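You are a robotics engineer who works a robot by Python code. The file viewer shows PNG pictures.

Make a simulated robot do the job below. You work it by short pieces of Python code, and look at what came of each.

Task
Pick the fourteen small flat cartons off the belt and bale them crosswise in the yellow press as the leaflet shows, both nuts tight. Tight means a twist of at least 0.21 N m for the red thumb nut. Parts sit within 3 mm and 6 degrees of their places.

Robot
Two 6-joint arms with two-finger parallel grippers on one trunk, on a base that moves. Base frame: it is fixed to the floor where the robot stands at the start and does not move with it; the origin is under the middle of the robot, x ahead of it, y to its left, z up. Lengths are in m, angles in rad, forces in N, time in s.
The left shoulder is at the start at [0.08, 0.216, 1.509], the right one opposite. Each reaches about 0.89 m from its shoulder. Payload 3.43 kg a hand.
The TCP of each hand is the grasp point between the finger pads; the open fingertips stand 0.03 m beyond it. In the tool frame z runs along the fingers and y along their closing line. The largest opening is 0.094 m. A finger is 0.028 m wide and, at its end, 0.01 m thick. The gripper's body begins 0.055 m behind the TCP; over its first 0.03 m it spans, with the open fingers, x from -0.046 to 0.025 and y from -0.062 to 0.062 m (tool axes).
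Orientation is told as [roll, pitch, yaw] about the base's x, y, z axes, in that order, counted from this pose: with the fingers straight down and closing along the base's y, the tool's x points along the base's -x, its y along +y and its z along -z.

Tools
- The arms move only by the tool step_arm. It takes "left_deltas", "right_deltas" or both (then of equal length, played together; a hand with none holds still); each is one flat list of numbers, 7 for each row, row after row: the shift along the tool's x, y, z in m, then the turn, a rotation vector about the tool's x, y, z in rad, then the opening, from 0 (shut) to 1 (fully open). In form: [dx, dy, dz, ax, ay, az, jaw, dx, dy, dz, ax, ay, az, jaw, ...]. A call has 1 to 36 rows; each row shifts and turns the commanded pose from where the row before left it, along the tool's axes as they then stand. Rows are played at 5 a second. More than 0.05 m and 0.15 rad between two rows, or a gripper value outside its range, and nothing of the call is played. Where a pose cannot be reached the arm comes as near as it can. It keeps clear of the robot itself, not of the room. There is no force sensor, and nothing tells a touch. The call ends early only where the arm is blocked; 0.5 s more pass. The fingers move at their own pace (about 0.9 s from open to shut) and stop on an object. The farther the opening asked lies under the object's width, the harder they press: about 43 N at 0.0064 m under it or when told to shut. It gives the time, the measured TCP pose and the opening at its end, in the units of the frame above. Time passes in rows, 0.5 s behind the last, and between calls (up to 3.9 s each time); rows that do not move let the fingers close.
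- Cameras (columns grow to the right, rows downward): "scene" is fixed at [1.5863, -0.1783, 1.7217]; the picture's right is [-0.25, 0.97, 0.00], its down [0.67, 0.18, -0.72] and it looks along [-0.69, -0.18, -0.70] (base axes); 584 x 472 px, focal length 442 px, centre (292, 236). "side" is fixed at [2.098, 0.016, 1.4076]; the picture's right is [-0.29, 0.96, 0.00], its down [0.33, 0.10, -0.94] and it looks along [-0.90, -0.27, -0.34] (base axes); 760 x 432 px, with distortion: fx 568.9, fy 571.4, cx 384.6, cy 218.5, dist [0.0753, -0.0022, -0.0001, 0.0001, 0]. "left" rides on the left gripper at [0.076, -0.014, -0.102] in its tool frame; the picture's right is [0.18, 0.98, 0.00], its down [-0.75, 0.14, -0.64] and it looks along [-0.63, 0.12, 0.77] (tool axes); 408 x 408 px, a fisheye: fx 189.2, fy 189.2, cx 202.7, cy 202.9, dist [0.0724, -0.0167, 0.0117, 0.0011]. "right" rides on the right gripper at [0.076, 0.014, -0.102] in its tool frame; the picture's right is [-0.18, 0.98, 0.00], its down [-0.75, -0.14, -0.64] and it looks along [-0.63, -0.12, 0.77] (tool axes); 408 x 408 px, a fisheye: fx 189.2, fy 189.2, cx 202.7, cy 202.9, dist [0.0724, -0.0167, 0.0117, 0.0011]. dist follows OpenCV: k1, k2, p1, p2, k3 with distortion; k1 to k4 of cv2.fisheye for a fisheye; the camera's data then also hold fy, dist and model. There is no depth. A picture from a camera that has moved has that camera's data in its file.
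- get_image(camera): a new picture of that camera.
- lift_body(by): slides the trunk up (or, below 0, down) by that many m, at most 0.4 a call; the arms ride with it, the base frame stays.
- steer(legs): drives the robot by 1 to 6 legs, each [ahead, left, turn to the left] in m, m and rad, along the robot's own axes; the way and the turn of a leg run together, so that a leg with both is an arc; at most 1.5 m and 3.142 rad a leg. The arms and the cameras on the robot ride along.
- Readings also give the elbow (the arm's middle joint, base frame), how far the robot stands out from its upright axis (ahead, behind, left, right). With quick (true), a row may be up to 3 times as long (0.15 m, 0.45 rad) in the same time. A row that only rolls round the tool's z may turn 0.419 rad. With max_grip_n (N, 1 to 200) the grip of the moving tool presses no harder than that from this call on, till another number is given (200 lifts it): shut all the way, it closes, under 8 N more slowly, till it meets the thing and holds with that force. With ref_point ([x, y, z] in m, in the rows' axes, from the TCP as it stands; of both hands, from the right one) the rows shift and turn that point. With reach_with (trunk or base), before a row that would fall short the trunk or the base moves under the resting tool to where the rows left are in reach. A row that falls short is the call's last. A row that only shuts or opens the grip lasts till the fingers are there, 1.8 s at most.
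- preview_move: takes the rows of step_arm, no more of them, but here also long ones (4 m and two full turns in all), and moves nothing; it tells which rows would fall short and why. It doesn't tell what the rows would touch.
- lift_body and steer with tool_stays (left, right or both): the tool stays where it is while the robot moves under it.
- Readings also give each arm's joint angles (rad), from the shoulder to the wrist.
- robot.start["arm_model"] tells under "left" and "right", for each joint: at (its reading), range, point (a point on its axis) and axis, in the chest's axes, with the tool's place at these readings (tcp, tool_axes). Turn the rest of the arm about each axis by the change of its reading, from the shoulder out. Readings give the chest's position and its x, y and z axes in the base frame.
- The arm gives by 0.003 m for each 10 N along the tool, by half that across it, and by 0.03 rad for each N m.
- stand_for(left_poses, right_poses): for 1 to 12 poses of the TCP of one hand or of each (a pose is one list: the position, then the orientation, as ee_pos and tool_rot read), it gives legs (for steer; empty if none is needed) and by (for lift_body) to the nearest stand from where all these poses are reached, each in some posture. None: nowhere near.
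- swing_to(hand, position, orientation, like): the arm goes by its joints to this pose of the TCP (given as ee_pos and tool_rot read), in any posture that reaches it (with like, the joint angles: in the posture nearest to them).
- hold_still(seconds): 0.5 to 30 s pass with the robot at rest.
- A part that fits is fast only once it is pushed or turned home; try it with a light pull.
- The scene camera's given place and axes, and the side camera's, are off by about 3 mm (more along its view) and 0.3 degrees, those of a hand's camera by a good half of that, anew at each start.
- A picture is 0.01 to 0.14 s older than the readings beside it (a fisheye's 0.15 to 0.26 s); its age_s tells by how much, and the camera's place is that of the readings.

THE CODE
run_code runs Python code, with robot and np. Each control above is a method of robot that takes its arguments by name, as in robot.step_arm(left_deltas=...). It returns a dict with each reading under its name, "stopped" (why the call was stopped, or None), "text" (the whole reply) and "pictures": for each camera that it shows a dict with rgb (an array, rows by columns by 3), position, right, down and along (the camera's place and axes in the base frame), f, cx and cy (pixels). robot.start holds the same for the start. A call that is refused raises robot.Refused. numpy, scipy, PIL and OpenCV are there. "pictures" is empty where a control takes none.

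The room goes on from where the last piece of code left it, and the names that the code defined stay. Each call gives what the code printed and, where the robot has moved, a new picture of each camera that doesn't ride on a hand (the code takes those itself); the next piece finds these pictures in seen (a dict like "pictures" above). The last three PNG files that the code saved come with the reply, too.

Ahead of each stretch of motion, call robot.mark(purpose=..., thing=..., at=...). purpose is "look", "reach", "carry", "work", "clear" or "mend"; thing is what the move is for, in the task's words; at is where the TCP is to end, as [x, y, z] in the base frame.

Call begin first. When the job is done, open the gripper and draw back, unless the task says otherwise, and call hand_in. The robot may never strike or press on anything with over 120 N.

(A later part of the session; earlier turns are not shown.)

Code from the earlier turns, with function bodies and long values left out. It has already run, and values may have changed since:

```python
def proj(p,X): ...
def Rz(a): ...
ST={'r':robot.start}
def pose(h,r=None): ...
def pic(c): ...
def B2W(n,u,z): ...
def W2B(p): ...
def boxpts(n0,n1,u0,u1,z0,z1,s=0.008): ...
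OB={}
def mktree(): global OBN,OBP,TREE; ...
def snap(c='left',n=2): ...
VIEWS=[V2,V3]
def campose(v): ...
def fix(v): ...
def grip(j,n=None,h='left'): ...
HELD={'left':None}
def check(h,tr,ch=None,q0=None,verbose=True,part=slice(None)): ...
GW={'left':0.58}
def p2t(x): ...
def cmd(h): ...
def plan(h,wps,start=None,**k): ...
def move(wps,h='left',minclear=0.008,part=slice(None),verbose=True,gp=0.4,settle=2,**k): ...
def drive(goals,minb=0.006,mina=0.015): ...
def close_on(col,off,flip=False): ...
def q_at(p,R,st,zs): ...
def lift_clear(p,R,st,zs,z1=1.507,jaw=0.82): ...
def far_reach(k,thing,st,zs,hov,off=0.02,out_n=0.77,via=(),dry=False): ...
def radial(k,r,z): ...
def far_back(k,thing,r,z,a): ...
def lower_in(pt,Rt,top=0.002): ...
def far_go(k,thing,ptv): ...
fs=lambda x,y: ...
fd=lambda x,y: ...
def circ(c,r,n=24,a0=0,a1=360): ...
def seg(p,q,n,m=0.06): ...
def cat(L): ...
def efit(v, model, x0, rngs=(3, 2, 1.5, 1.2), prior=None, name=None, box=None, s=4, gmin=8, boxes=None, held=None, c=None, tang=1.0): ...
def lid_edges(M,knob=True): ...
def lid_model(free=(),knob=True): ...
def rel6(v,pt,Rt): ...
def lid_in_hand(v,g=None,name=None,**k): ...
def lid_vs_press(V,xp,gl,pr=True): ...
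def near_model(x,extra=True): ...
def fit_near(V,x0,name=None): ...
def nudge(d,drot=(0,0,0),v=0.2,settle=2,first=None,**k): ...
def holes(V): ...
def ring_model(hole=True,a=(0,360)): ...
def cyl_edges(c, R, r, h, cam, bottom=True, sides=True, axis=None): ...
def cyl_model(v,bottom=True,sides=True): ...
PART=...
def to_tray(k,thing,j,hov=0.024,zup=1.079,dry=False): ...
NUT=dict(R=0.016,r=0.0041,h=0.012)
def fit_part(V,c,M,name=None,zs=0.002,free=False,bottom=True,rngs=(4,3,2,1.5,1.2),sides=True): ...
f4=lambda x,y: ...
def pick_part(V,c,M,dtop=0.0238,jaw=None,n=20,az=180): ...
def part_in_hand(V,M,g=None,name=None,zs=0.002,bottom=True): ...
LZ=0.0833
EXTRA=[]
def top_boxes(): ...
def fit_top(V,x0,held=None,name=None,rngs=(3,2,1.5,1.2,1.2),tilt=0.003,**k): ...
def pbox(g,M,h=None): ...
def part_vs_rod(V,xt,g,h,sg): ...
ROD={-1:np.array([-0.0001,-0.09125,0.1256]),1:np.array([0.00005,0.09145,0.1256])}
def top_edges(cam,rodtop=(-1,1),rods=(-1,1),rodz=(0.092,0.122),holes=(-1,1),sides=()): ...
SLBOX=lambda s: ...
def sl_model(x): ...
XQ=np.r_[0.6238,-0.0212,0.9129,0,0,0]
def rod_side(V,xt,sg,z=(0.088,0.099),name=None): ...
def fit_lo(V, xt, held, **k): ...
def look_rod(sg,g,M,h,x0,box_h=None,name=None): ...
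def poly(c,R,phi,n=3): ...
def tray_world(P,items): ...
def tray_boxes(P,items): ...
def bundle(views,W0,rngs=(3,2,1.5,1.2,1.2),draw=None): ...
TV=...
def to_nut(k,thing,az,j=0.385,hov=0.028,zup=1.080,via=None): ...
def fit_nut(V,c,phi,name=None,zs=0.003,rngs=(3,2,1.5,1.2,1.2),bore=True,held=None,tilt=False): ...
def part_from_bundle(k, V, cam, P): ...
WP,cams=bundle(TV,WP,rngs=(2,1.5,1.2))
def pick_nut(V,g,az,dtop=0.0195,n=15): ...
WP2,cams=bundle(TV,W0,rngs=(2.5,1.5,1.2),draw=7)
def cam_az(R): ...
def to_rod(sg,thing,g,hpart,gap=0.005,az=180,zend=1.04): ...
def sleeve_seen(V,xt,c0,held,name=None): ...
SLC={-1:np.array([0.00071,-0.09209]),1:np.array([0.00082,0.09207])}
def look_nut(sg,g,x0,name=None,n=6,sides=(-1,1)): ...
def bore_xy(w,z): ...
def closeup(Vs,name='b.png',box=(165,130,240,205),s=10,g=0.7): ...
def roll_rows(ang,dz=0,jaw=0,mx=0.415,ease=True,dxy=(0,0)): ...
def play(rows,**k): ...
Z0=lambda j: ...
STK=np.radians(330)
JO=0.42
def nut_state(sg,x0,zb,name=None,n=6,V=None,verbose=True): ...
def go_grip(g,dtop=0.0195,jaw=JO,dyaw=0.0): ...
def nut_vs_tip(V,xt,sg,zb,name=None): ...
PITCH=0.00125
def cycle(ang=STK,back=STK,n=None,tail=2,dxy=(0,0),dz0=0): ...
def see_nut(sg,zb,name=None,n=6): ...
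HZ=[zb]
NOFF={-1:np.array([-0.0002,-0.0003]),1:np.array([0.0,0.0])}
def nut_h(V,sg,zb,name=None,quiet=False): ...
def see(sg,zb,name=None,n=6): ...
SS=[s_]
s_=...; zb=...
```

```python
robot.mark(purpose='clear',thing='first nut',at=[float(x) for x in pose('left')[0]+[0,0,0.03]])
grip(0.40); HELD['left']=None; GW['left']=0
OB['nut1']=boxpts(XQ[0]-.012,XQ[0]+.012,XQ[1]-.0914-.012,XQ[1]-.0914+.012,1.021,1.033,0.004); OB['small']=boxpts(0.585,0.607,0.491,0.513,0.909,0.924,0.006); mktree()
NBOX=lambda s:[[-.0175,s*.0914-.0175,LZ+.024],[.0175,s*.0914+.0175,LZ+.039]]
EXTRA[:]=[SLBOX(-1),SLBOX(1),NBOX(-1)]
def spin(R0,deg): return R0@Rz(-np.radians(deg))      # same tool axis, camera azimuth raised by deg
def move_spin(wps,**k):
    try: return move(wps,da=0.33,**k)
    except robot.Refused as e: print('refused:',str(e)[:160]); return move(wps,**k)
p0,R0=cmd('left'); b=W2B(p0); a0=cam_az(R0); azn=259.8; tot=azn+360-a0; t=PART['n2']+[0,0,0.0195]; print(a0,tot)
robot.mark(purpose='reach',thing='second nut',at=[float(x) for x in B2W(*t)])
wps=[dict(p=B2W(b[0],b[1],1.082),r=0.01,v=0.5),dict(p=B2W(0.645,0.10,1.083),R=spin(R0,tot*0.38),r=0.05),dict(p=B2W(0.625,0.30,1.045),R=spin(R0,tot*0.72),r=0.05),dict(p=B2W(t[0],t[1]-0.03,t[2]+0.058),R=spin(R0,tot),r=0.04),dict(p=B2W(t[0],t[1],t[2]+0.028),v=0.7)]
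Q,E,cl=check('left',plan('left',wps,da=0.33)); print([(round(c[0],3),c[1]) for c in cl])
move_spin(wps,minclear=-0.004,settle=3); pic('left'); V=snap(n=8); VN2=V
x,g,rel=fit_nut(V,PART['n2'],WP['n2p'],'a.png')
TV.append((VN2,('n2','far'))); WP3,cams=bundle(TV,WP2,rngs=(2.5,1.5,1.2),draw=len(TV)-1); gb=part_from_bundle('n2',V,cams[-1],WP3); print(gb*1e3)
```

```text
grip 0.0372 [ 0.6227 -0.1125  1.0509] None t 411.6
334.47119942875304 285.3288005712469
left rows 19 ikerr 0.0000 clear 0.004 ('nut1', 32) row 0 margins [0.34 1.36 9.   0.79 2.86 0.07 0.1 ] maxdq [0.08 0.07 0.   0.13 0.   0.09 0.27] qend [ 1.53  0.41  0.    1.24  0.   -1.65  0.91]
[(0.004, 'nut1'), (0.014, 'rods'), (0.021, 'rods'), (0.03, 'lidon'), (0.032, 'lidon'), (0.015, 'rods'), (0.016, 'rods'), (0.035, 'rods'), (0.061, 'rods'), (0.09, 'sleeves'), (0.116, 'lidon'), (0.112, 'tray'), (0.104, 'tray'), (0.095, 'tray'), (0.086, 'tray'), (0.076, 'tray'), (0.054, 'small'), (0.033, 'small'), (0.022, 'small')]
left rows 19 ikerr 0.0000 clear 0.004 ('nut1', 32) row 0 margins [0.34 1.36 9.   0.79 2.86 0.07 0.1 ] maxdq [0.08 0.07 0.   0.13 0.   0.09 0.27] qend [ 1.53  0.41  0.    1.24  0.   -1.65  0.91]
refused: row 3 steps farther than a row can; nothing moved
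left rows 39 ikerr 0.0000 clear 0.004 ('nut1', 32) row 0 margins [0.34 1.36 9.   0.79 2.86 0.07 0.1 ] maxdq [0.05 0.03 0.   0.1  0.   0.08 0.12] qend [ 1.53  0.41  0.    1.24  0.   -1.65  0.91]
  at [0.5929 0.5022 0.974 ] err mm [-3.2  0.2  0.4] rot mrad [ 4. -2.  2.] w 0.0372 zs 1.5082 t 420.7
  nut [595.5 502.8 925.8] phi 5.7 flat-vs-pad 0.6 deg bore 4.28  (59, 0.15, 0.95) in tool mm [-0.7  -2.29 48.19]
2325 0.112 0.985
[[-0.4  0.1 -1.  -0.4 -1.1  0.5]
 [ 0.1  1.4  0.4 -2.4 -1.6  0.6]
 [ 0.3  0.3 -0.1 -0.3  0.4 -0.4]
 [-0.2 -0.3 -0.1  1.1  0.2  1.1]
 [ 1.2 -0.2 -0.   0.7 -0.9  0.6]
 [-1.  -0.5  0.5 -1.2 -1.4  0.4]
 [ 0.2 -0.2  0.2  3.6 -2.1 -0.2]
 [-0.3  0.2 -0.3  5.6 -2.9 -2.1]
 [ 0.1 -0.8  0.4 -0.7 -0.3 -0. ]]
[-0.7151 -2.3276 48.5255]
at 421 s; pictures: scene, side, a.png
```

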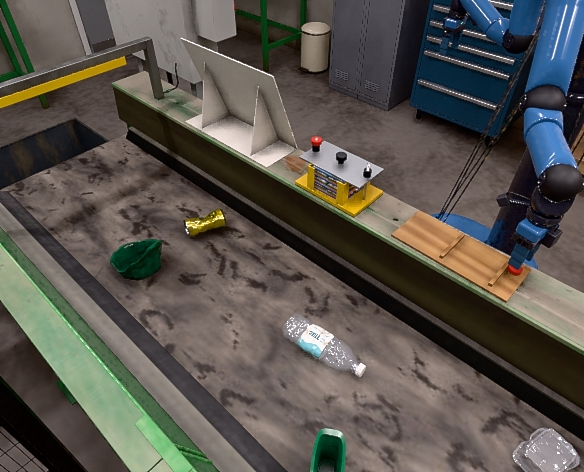

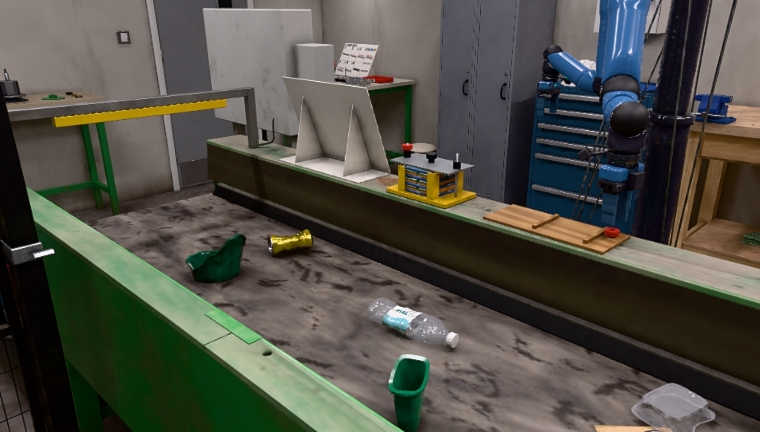

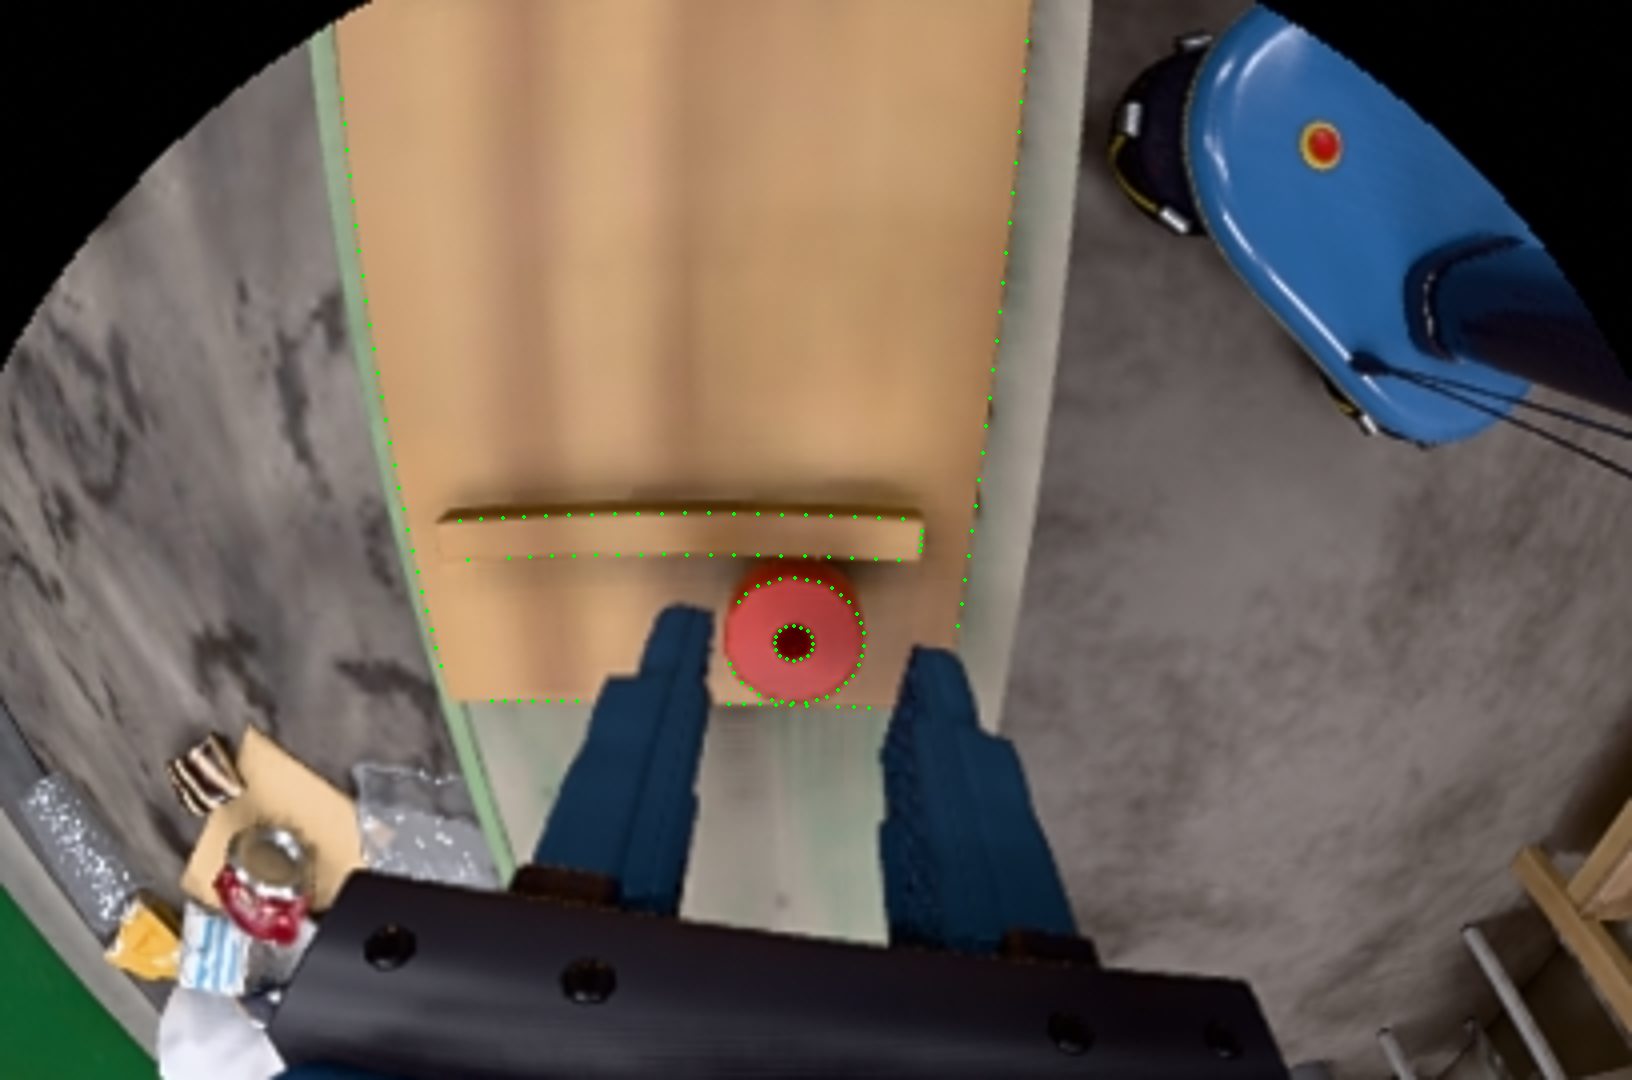

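```python
pick_nut(V,0.5*(gb+g)-[0.0012,0,0],259.8,dtop=0.0225)
VG4=snap(n=8); TV.append((VG4,('far',))); WP4,cams=bundle(TV,WP3,rngs=(2.5,1.5,1.2)); gb=part_from_bundle('n2',VG4,cams[-1],WP4); print(gb*1e3)
bx=bore_xy(VG4,gb[2]); tp,tR=campose(VG4); fit_nut(VG4,W2B(tp+tR@gb),WP['n2p'],'a.png',zs=1e-4); fit_nut(VG4,W2B(tp+tR@gb),WP['n2p'])
```

```text
at [0.5964 0.5049 0.9476] err mm [-1.   1.1 -0.3] rot mrad [-2.  6.  5.] w 0.0372 zs 1.5082 t 421.5
  grip 0.0301 [0.5961 0.5053 0.9472] None t 422.8
2436 0.115 0.986
[[-0.4  0.  -0.9 -0.4 -1.2  0.4]
 [ 0.1  1.4  0.4 -2.7 -1.5  0.4]
 [ 0.4  0.3 -0.2 -0.3  0.7 -0.6]
 [-0.1 -0.3 -0.2  1.1  0.6  1.4]
 [ 1.3 -0.2 -0.1  1.  -0.6  0.6]
 [-0.9 -0.5  0.4 -1.  -1.3  0.3]
 [ 0.3 -0.2  0.2  4.1 -2.9  0.1]
 [-0.2  0.1 -0.3  6.8 -3.1 -1.7]
 [ 0.2 -0.9  0.4 -0.8 -0.3 -0.1]
 [-0.8  0.3  0.2  0.9  0.2 -0.3]]
[ 2.1292  0.4108 22.6125]
  bore in tool [ 1.62 -0.38  4.45] (20, 0.14, 1.0)
  nut [597.9 503.  925.5] phi 4.6 flat-vs-pad -0.4 deg bore 4.37  (44, 0.19, 0.98) in tool mm [ 1.29 -0.28 22.61]
  nut [597.9 503.1 925.4] phi 5.2 flat-vs-pad 0.1 deg bore 4.38  (45, 0.17, 0.96) in tool mm [ 1.19 -0.27 22.78]
at 423 s; pictures: scene, side, a.png
```

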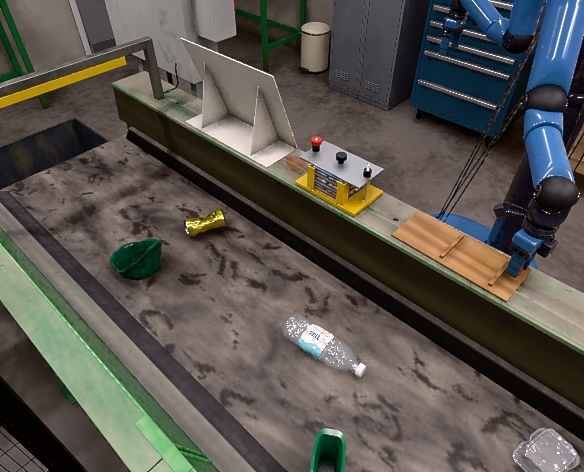

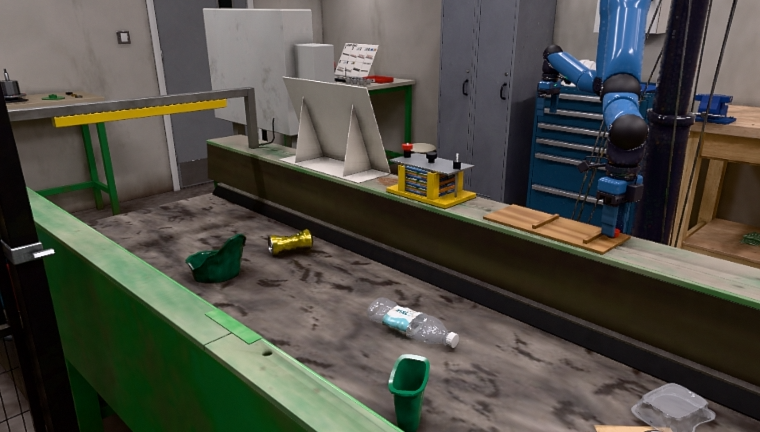

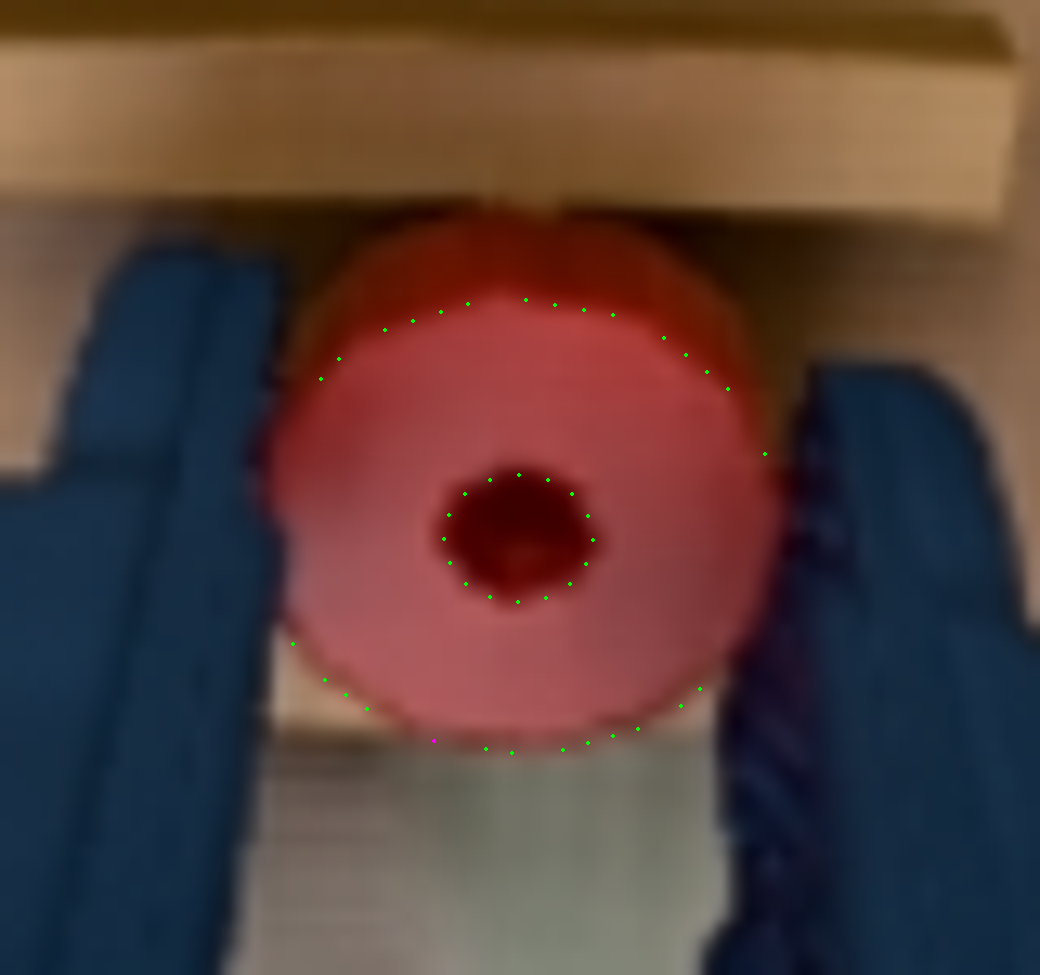

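```python
gn=np.array([0.00165,-0.0004,0.0226]); HELD['left']=(np.array([[gn[0],gn[1],gn[2]+0.006]]),np.array([0.011])); OB.pop('small'); mktree()
V=to_rod(1,'second nut',gn,0.017,gap=0.0045,az=319); VR2=V; print(ST['r']['left_joint angles']); bore_xy(V,gn[2])
hb=pbox(gn,NUT,0.013); xt=fit_top(V,XQ,held=hb,rodtop=(),rods=(),holes=(),sides=(-1,1),tilt=0.002,name='a.png'); part_vs_rod(V,xt,gn,0.017,1)
x9=fit_lo(V,xt,hb,rodtop=(),rods=(),holes=(),sides=(-1,1)); part_vs_rod(V,x9[:6],gn,0.017,1)
xs=sleeve_seen(V,xt,SLC[1],hb,'b.png')
```

```text
left rows 13 ikerr 0.0001 clear 0.004 ('rods', 36) row 12 margins [0.34 1.48 9.   1.   2.86 0.04 0.17] maxdq [0.09 0.04 0.   0.11 0.   0.09 0.22] qend [ 0.64  0.48  0.    1.47 -0.   -1.95  2.83]
  at [0.6213 0.071  1.0829] err mm [-1.  -0.   0.3] rot mrad [-1. -1.  1.] w 0.0301 zs 1.508 t 426.1
[0.641, 0.48, 0.0, 1.473, 0.002, -1.951, 2.836]
  bore in tool [ 1.63 -0.45  4.29] (20, 0.05, 1.0)
  top [ 0.6225 -0.0224  0.9142 -0.0007  0.0048 -0.0018] (122, 0.13, 0.99)
  bottom-rod mm [ 0.7  -0.22  3.7 ] axis lean mrad [ 2.6 -2.8]
  press [ 0.6227 -0.0222  0.9141 -0.0015  0.0018 -0.    ] lid off [-0.26  0.12 -3.78] (237, 0.23, 0.98)
  bottom-rod mm [ 1.03 -0.47  3.87] axis lean mrad [-0.3 -2. ]
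  sleeve [ 0.59 92.17] (30, 0.11, 0.97)
at 426 s; pictures: scene, side, a.png, b.png
```

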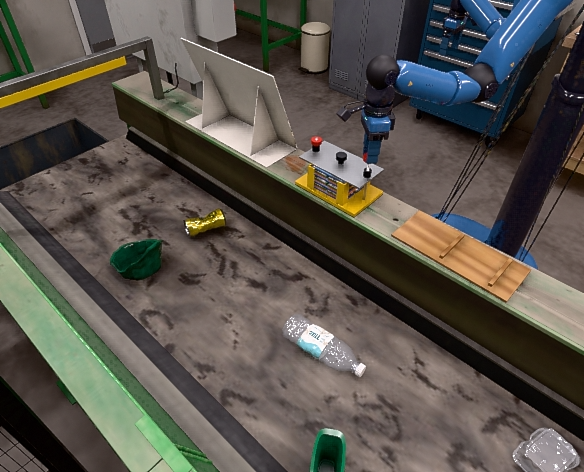

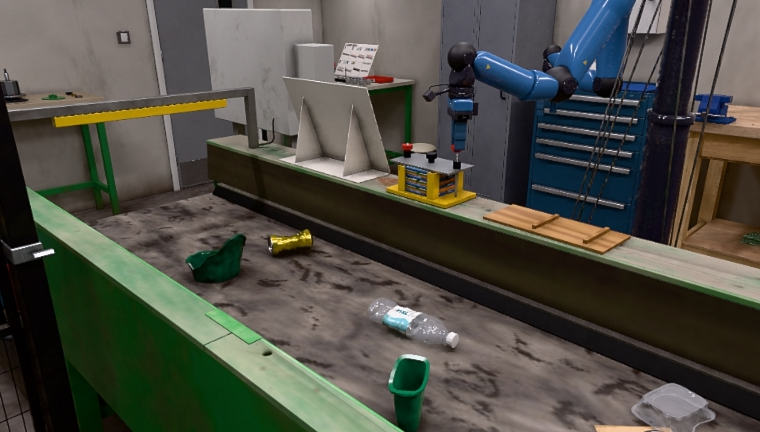

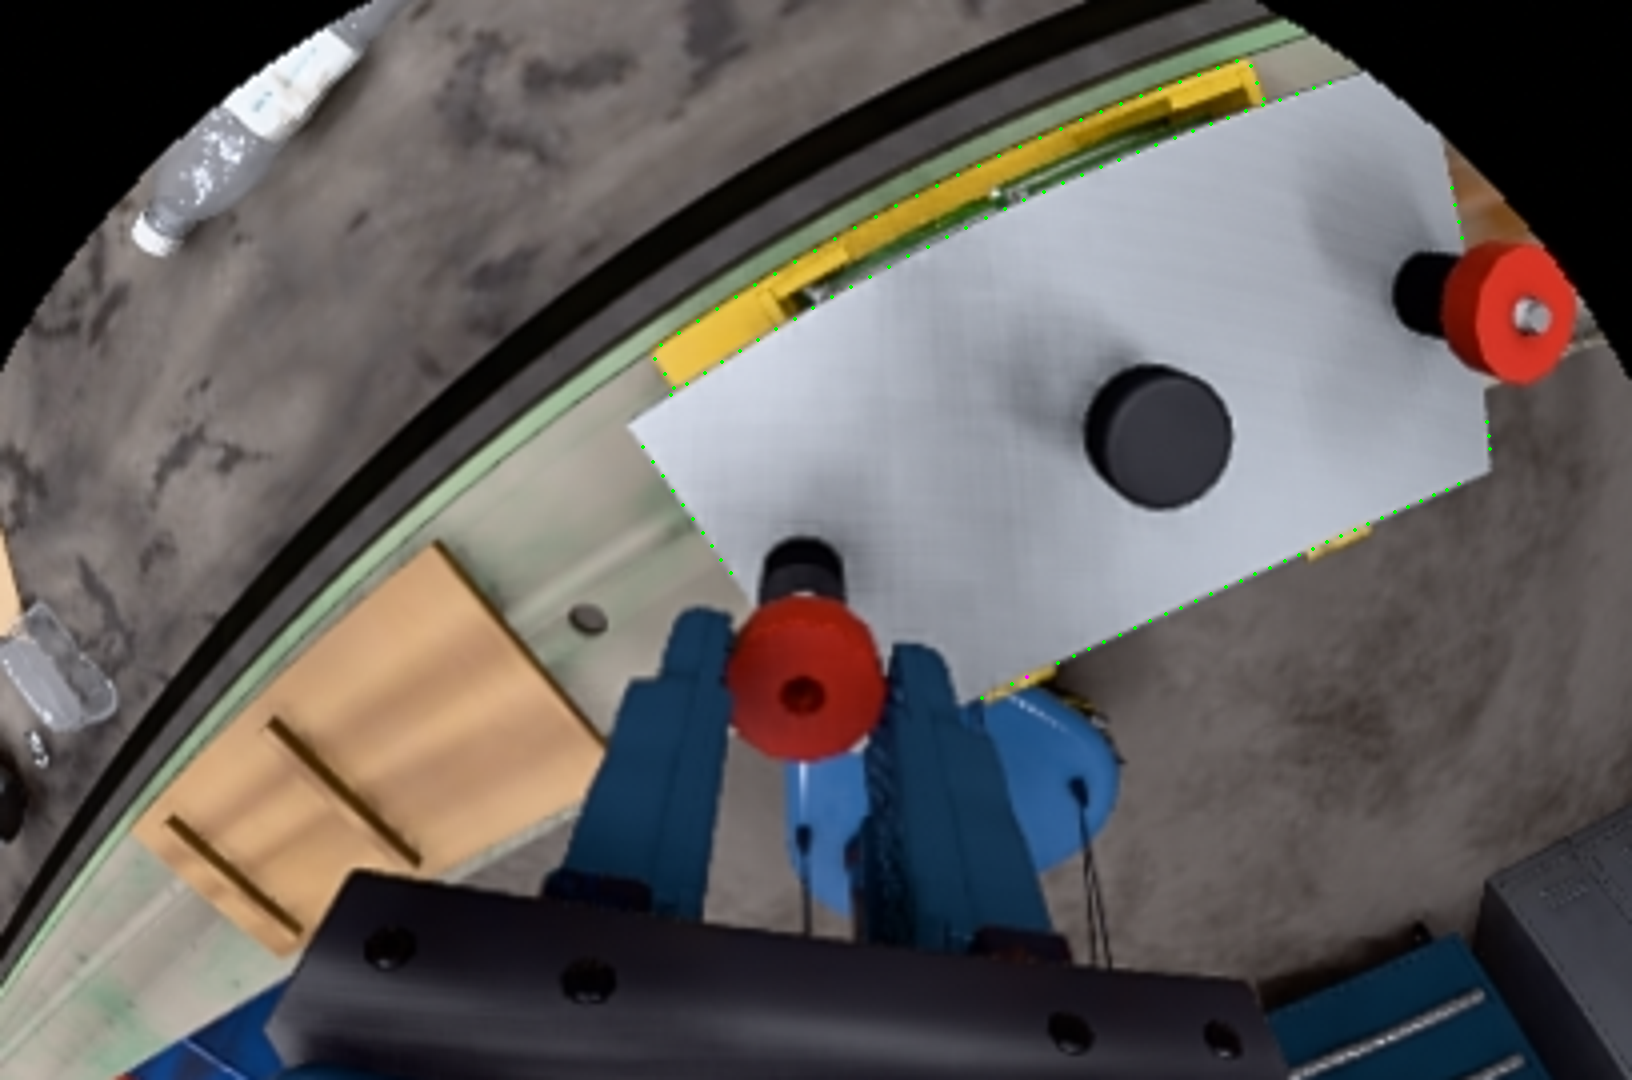

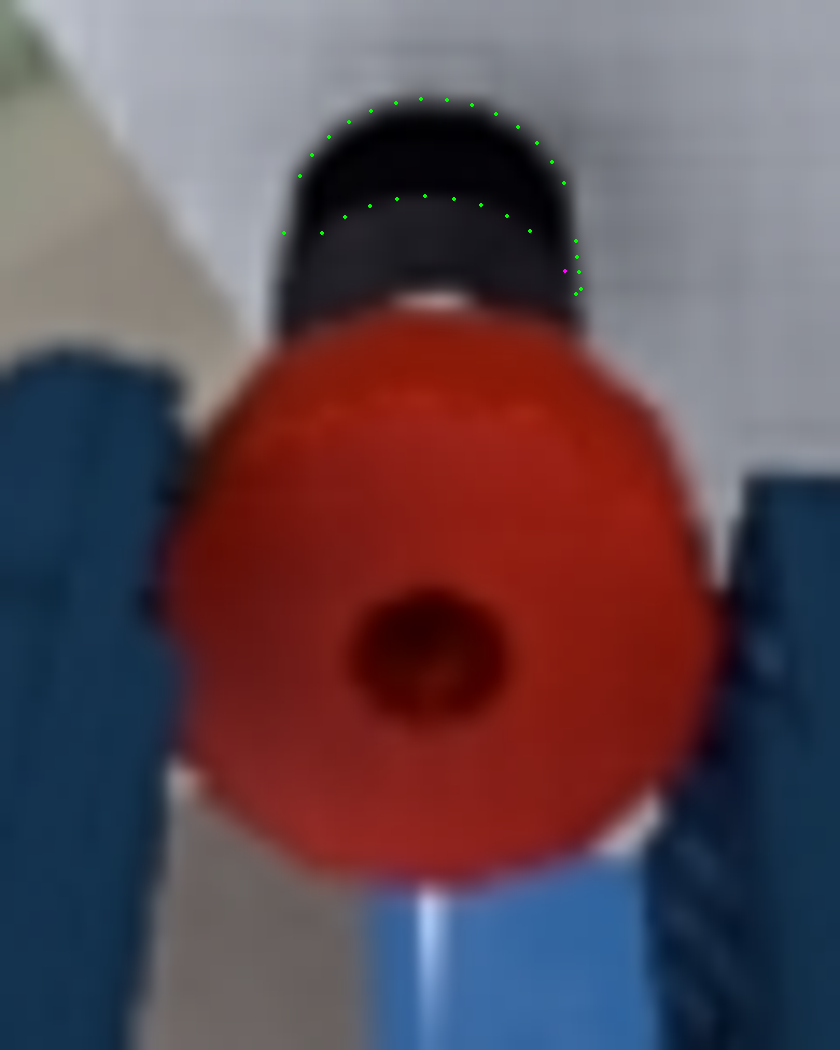

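```python
def look_nut(sg,g,x0,name=None,n=6,sides=(-1,1)):
    pic('left'); V=snap(n=n); hb=pbox(g,NUT,0.013); xt=fit_top(V,x0,held=hb,rodtop=(),rods=(),holes=(),sides=sides,tilt=0.002,name=name); d,ax=part_vs_rod(V,xt,g,0.017,sg); return V,xt,d
nudge((-0.0007,0.0005,-0.0075),first=(-0.0007,0.0005,-0.0018),v=0.08); zc=0.0038-0.0075
V,xt,d=look_nut(1,gn,xt); bx=bore_xy(V,gn[2]); print('   lag mm',round((d[2]-zc)*1e3,2)); VS_=[VR2,V]
robot.mark(purpose='work',thing='second nut',at=[float(x) for x in B2W(XQ[0],XQ[1]+0.0914,1.053)])
for st in (0.005,0.0045,0.0045):
    if d[2]-zc>0.0015 or abs(bx[0]-gn[0])>0.0005: break
    nudge((0,0,-st),v=0.12,settle=1,ease=0); zc-=st
    V,xt,d=look_nut(1,gn,xt); VS_.append(V); print('   lag mm',round((d[2]-zc)*1e3,2))
    if d[2]>-0.010: bx=bore_xy(V,gn[2])
closeup(VS_,box=(178,130,228,200),s=6)
```

```text
at [0.6215 0.0722 1.075 ] err mm [ 0.3  0.7 -0.2] rot mrad [1. 1. 1.] w 0.0301 zs 1.508 t 427.2
  top [ 0.6231 -0.0206  0.915  -0.0007  0.0044 -0.0011] (119, 0.11, 1.0)
  bottom-rod mm [ 0.02  0.12 -2.72] axis lean mrad [ 3.4 -2.7]
  bore in tool [ 1.6  -0.46  4.29] (20, 0.06, 1.0)
   lag mm 0.98
  at [0.6212 0.0711 1.0694] err mm [ 0.  -0.4 -0.8] rot mrad [1. 1. 0.] w 0.0301 zs 1.508 t 427.9
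  top [ 0.6232 -0.0193  0.9135 -0.0005  0.0026  0.0011] (110, 0.12, 1.0)
  bottom-rod mm [ 0.48 -0.13 -9.  ] axis lean mrad [ 1.  -2.6]
   lag mm -0.3
  bore in tool [ 1.65 -0.46  4.32] (20, 0.05, 1.0)
  at [0.6217 0.0713 1.0661] err mm [ 0.5 -0.2  0.4] rot mrad [-1. -1.  0.] w 0.0301 zs 1.5081 t 428.9
  top [ 0.6241 -0.0207  0.9133 -0.0004  0.0049  0.0012] (109, 0.1, 1.0)
  bottom-rod mm [  0.67  -0.25 -12.17] axis lean mrad [ 1.4 -1.7]
   lag mm 1.03
  at [0.6214 0.0723 1.0602] err mm [ 0.2  0.8 -1. ] rot mrad [1. 1. 0.] w 0.0303 zs 1.508 t 429.4
  top [ 0.6234 -0.0194  0.9098 -0.0005  0.003  -0.0004] (108, 0.11, 0.97)
  bottom-rod mm [  0.84  -0.22 -13.79] axis lean mrad [-0.1 -1.2]
   lag mm 3.91
at 429 s; pictures: scene, side, b.png
```

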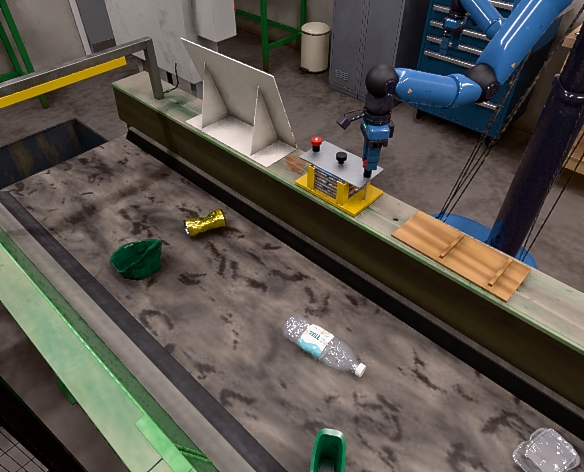

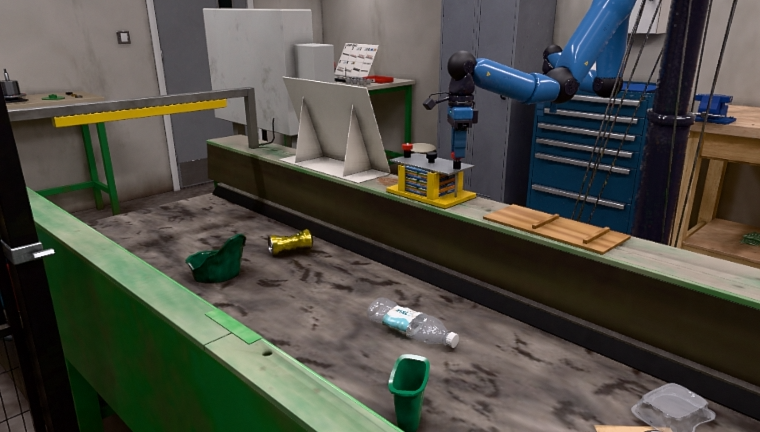

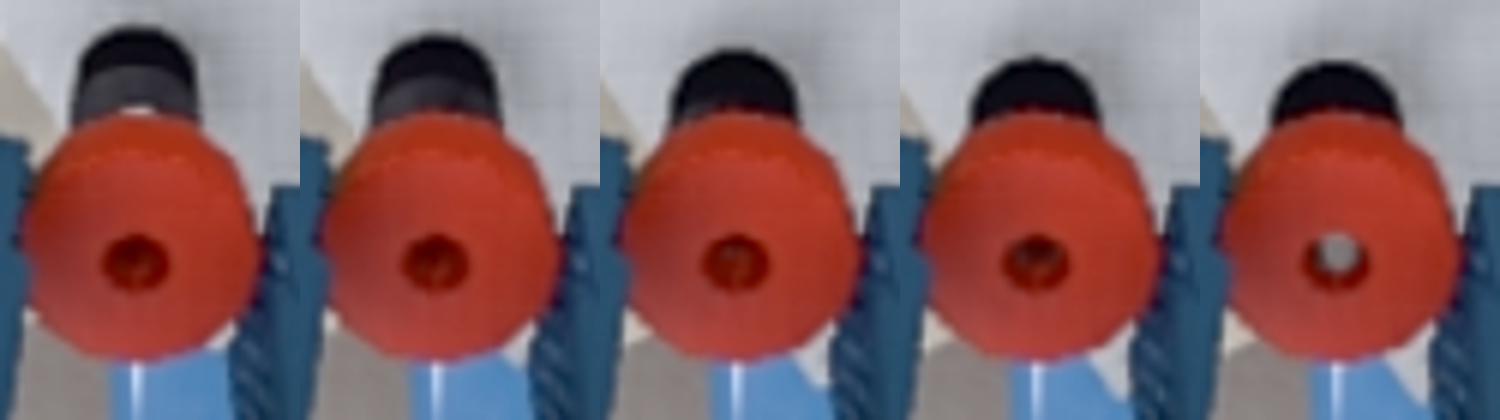

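```python
def about(rows,c):
    out=[]
    for w in rows:
        w=list(w); d=np.r_[c,0]-Rz(w[5])@np.r_[c,0]; w[0]+=d[0]; w[1]+=d[1]; out.append(w)
    return out
rows=roll_rows(STK,dz=0.0012)
try: play(about(rows,[0.0018,-0.0001])+[Z0(0)]*2)
except robot.Refused as e:
    print('refused',e)
else:
    NOFF[1]=np.array([0.0003,0.0004]); s_=see(1,-0.018,'b.png'); nut_vs_tip(s_['V'],s_['xt'],1,s_['zb'],'c.png')
```

```text
J7 -2.923 w 0.0292 tcp [0.6215 0.0717 1.06  ] t 433.1
  top [ 0.6241 -0.0195  0.914  -0.0003 -0.001   0.0034] (130, 0.16, 1.0)
  NUT bottom -19.08 phi 10.6 rel 6.7 hand az 348.91 [-0.48 15.97] (43, 0.16, 1.0) top in tool [ 0.28 -0.46 23.16]
  by tip: bottom -17.29 phi 14.0 rel 10.1 [ 1.33 -0.24 15.81  2.89] (76, 0.14, 1.0) top in tool [ 1.35 -0.51 21.38]
at 433 s; pictures: scene, side, a.png, b.png, c.png
```

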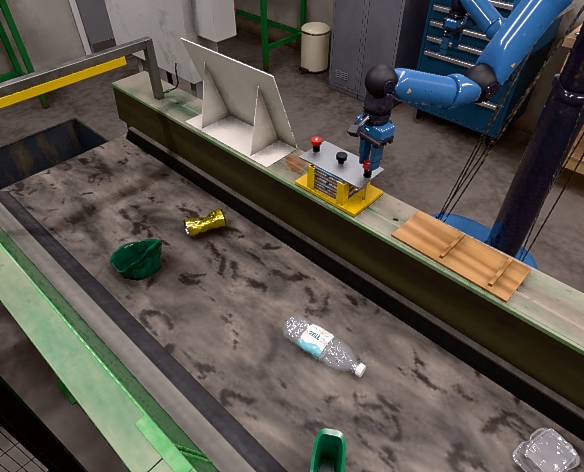

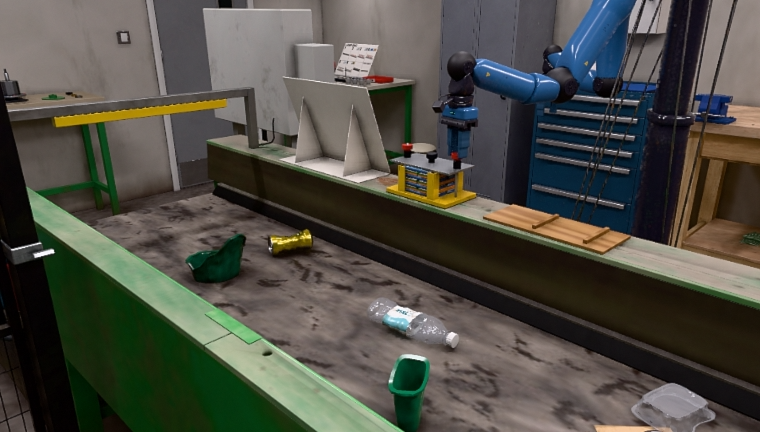

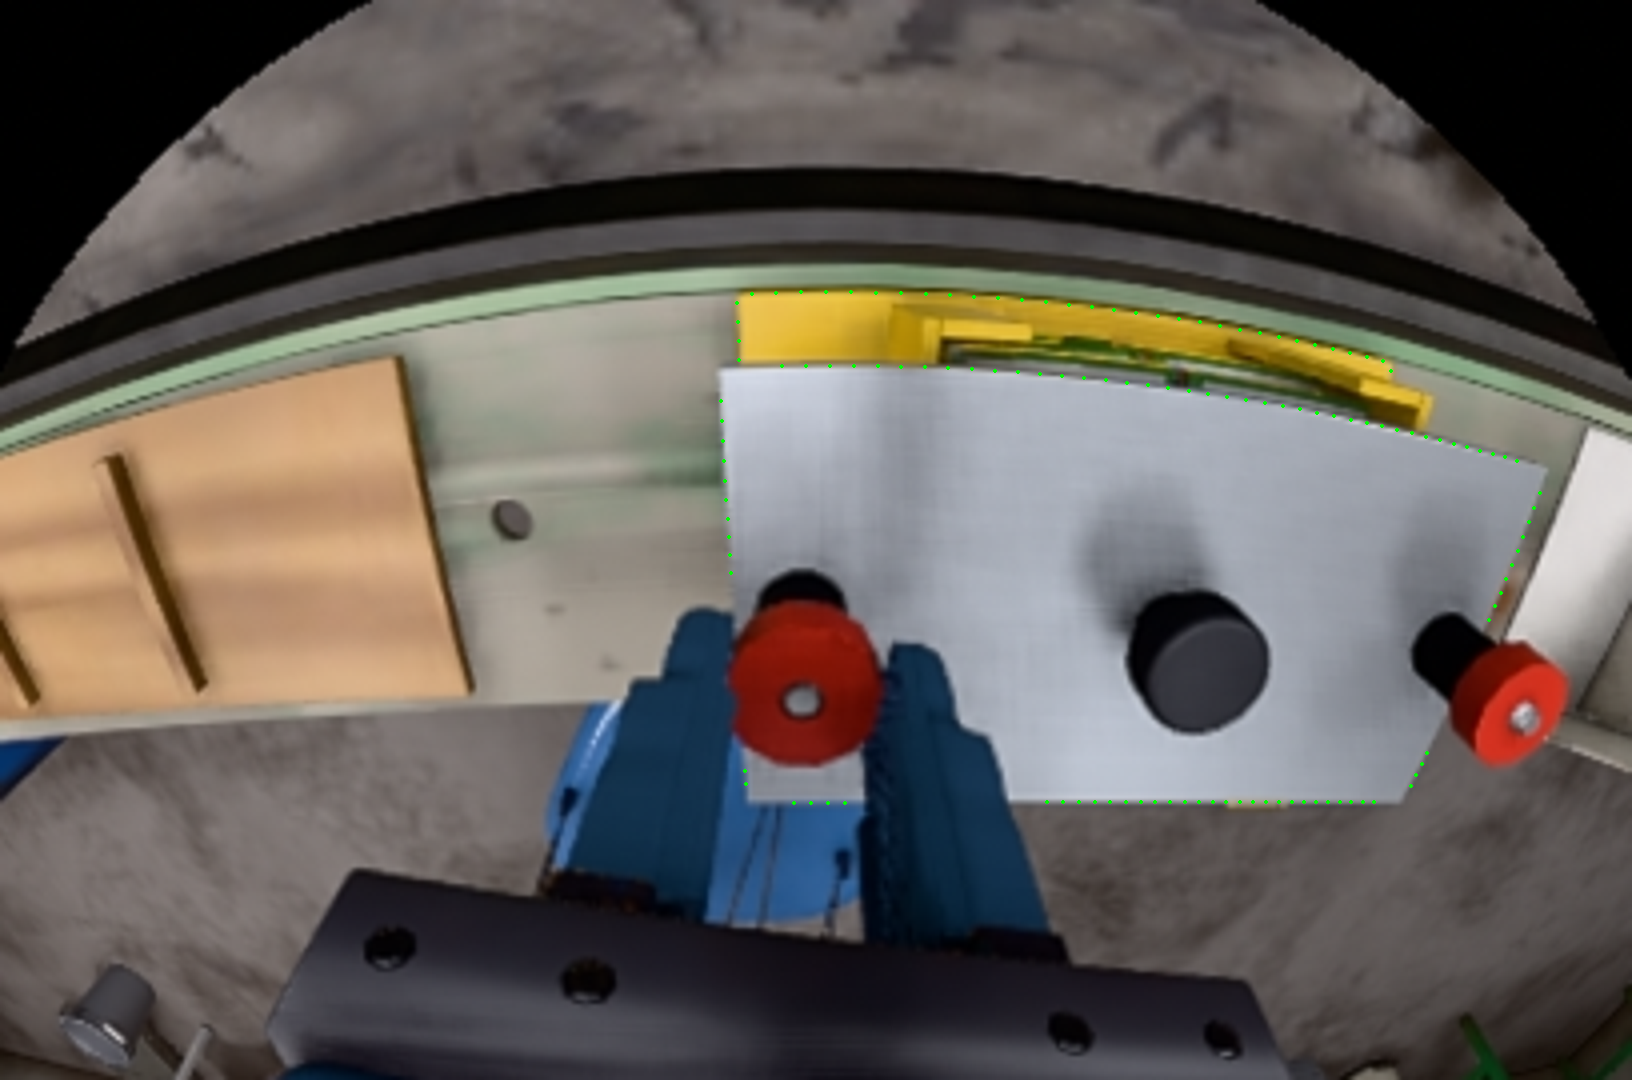

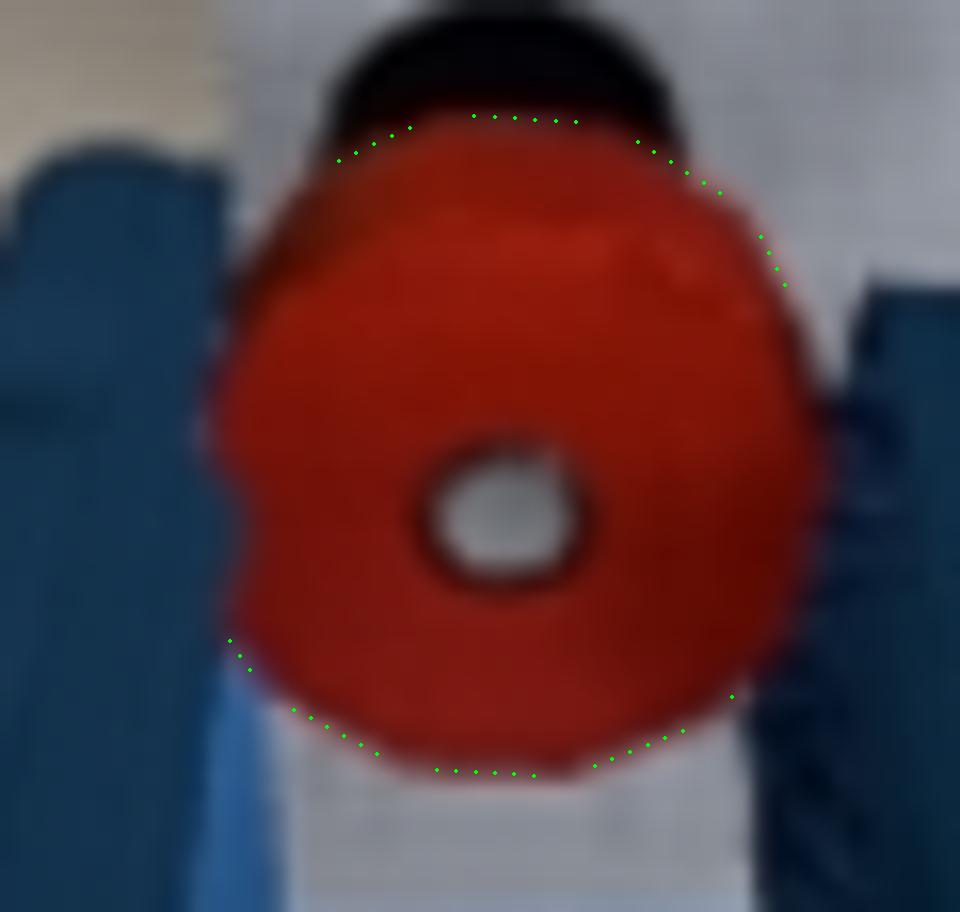

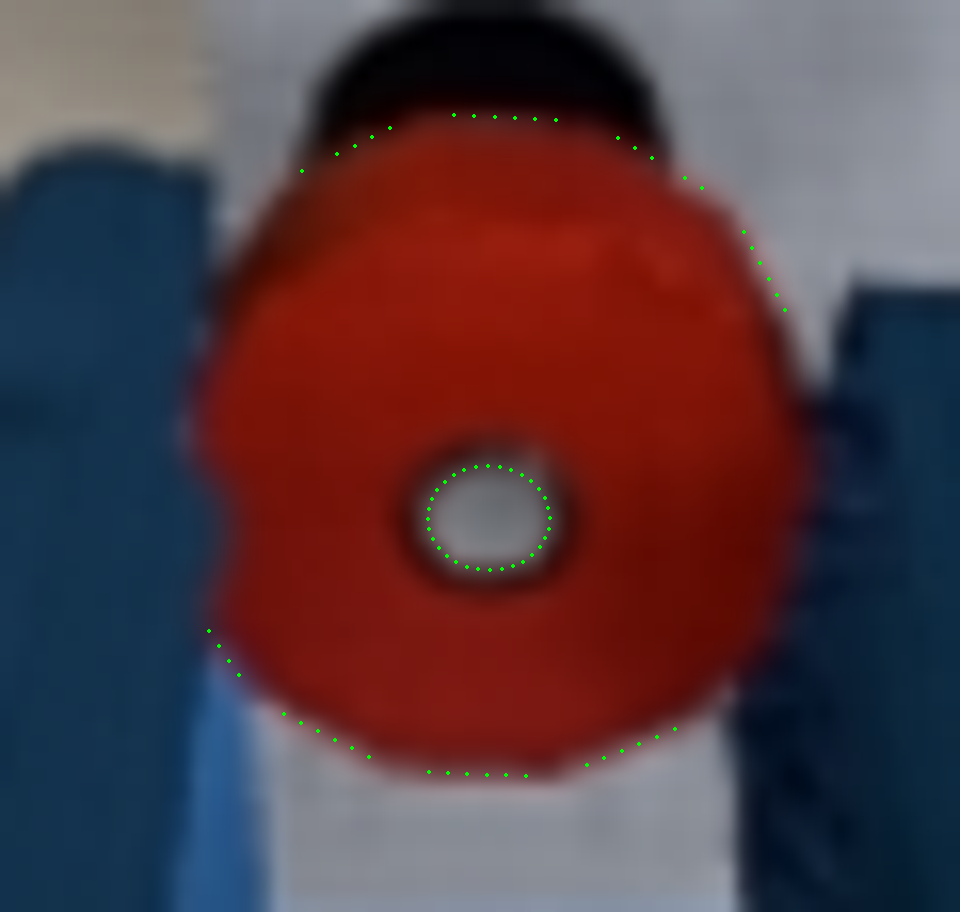

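```python
play([Z0(JO)]+roll_rows(-np.radians(308.5),jaw=JO,dxy=(0.0015,-0.0002),dz=0.001)+[Z0(JO)]*2); HELD['left']=None
s_=see(1,-0.0178,'b.png'); zb,g,rel=nut_vs_tip(s_['V'],s_['xt'],1,-0.0175,'c.png')
```

```text
J7 2.464 w 0.039 tcp [0.6231 0.0693 1.0583] t 437.1
  top [ 0.6244 -0.0204  0.9142 -0.001  -0.0014  0.0009] (83, 0.09, 0.99)
  NUT bottom -19.49 phi 10.1 rel -2.7 hand az 297.77 [ 0.07 16.08] (66, 0.11, 1.0) top in tool [-1.05 -0.18 21.42]
  by tip: bottom -17.15 phi 9.9 rel -2.9 [ 1.24 -0.68 15.74  2.9 ] (99, 0.1, 1.0) top in tool [ 0.35 -0.44 19.07]
at 437 s; pictures: scene, side, a.png, b.png, c.png
```

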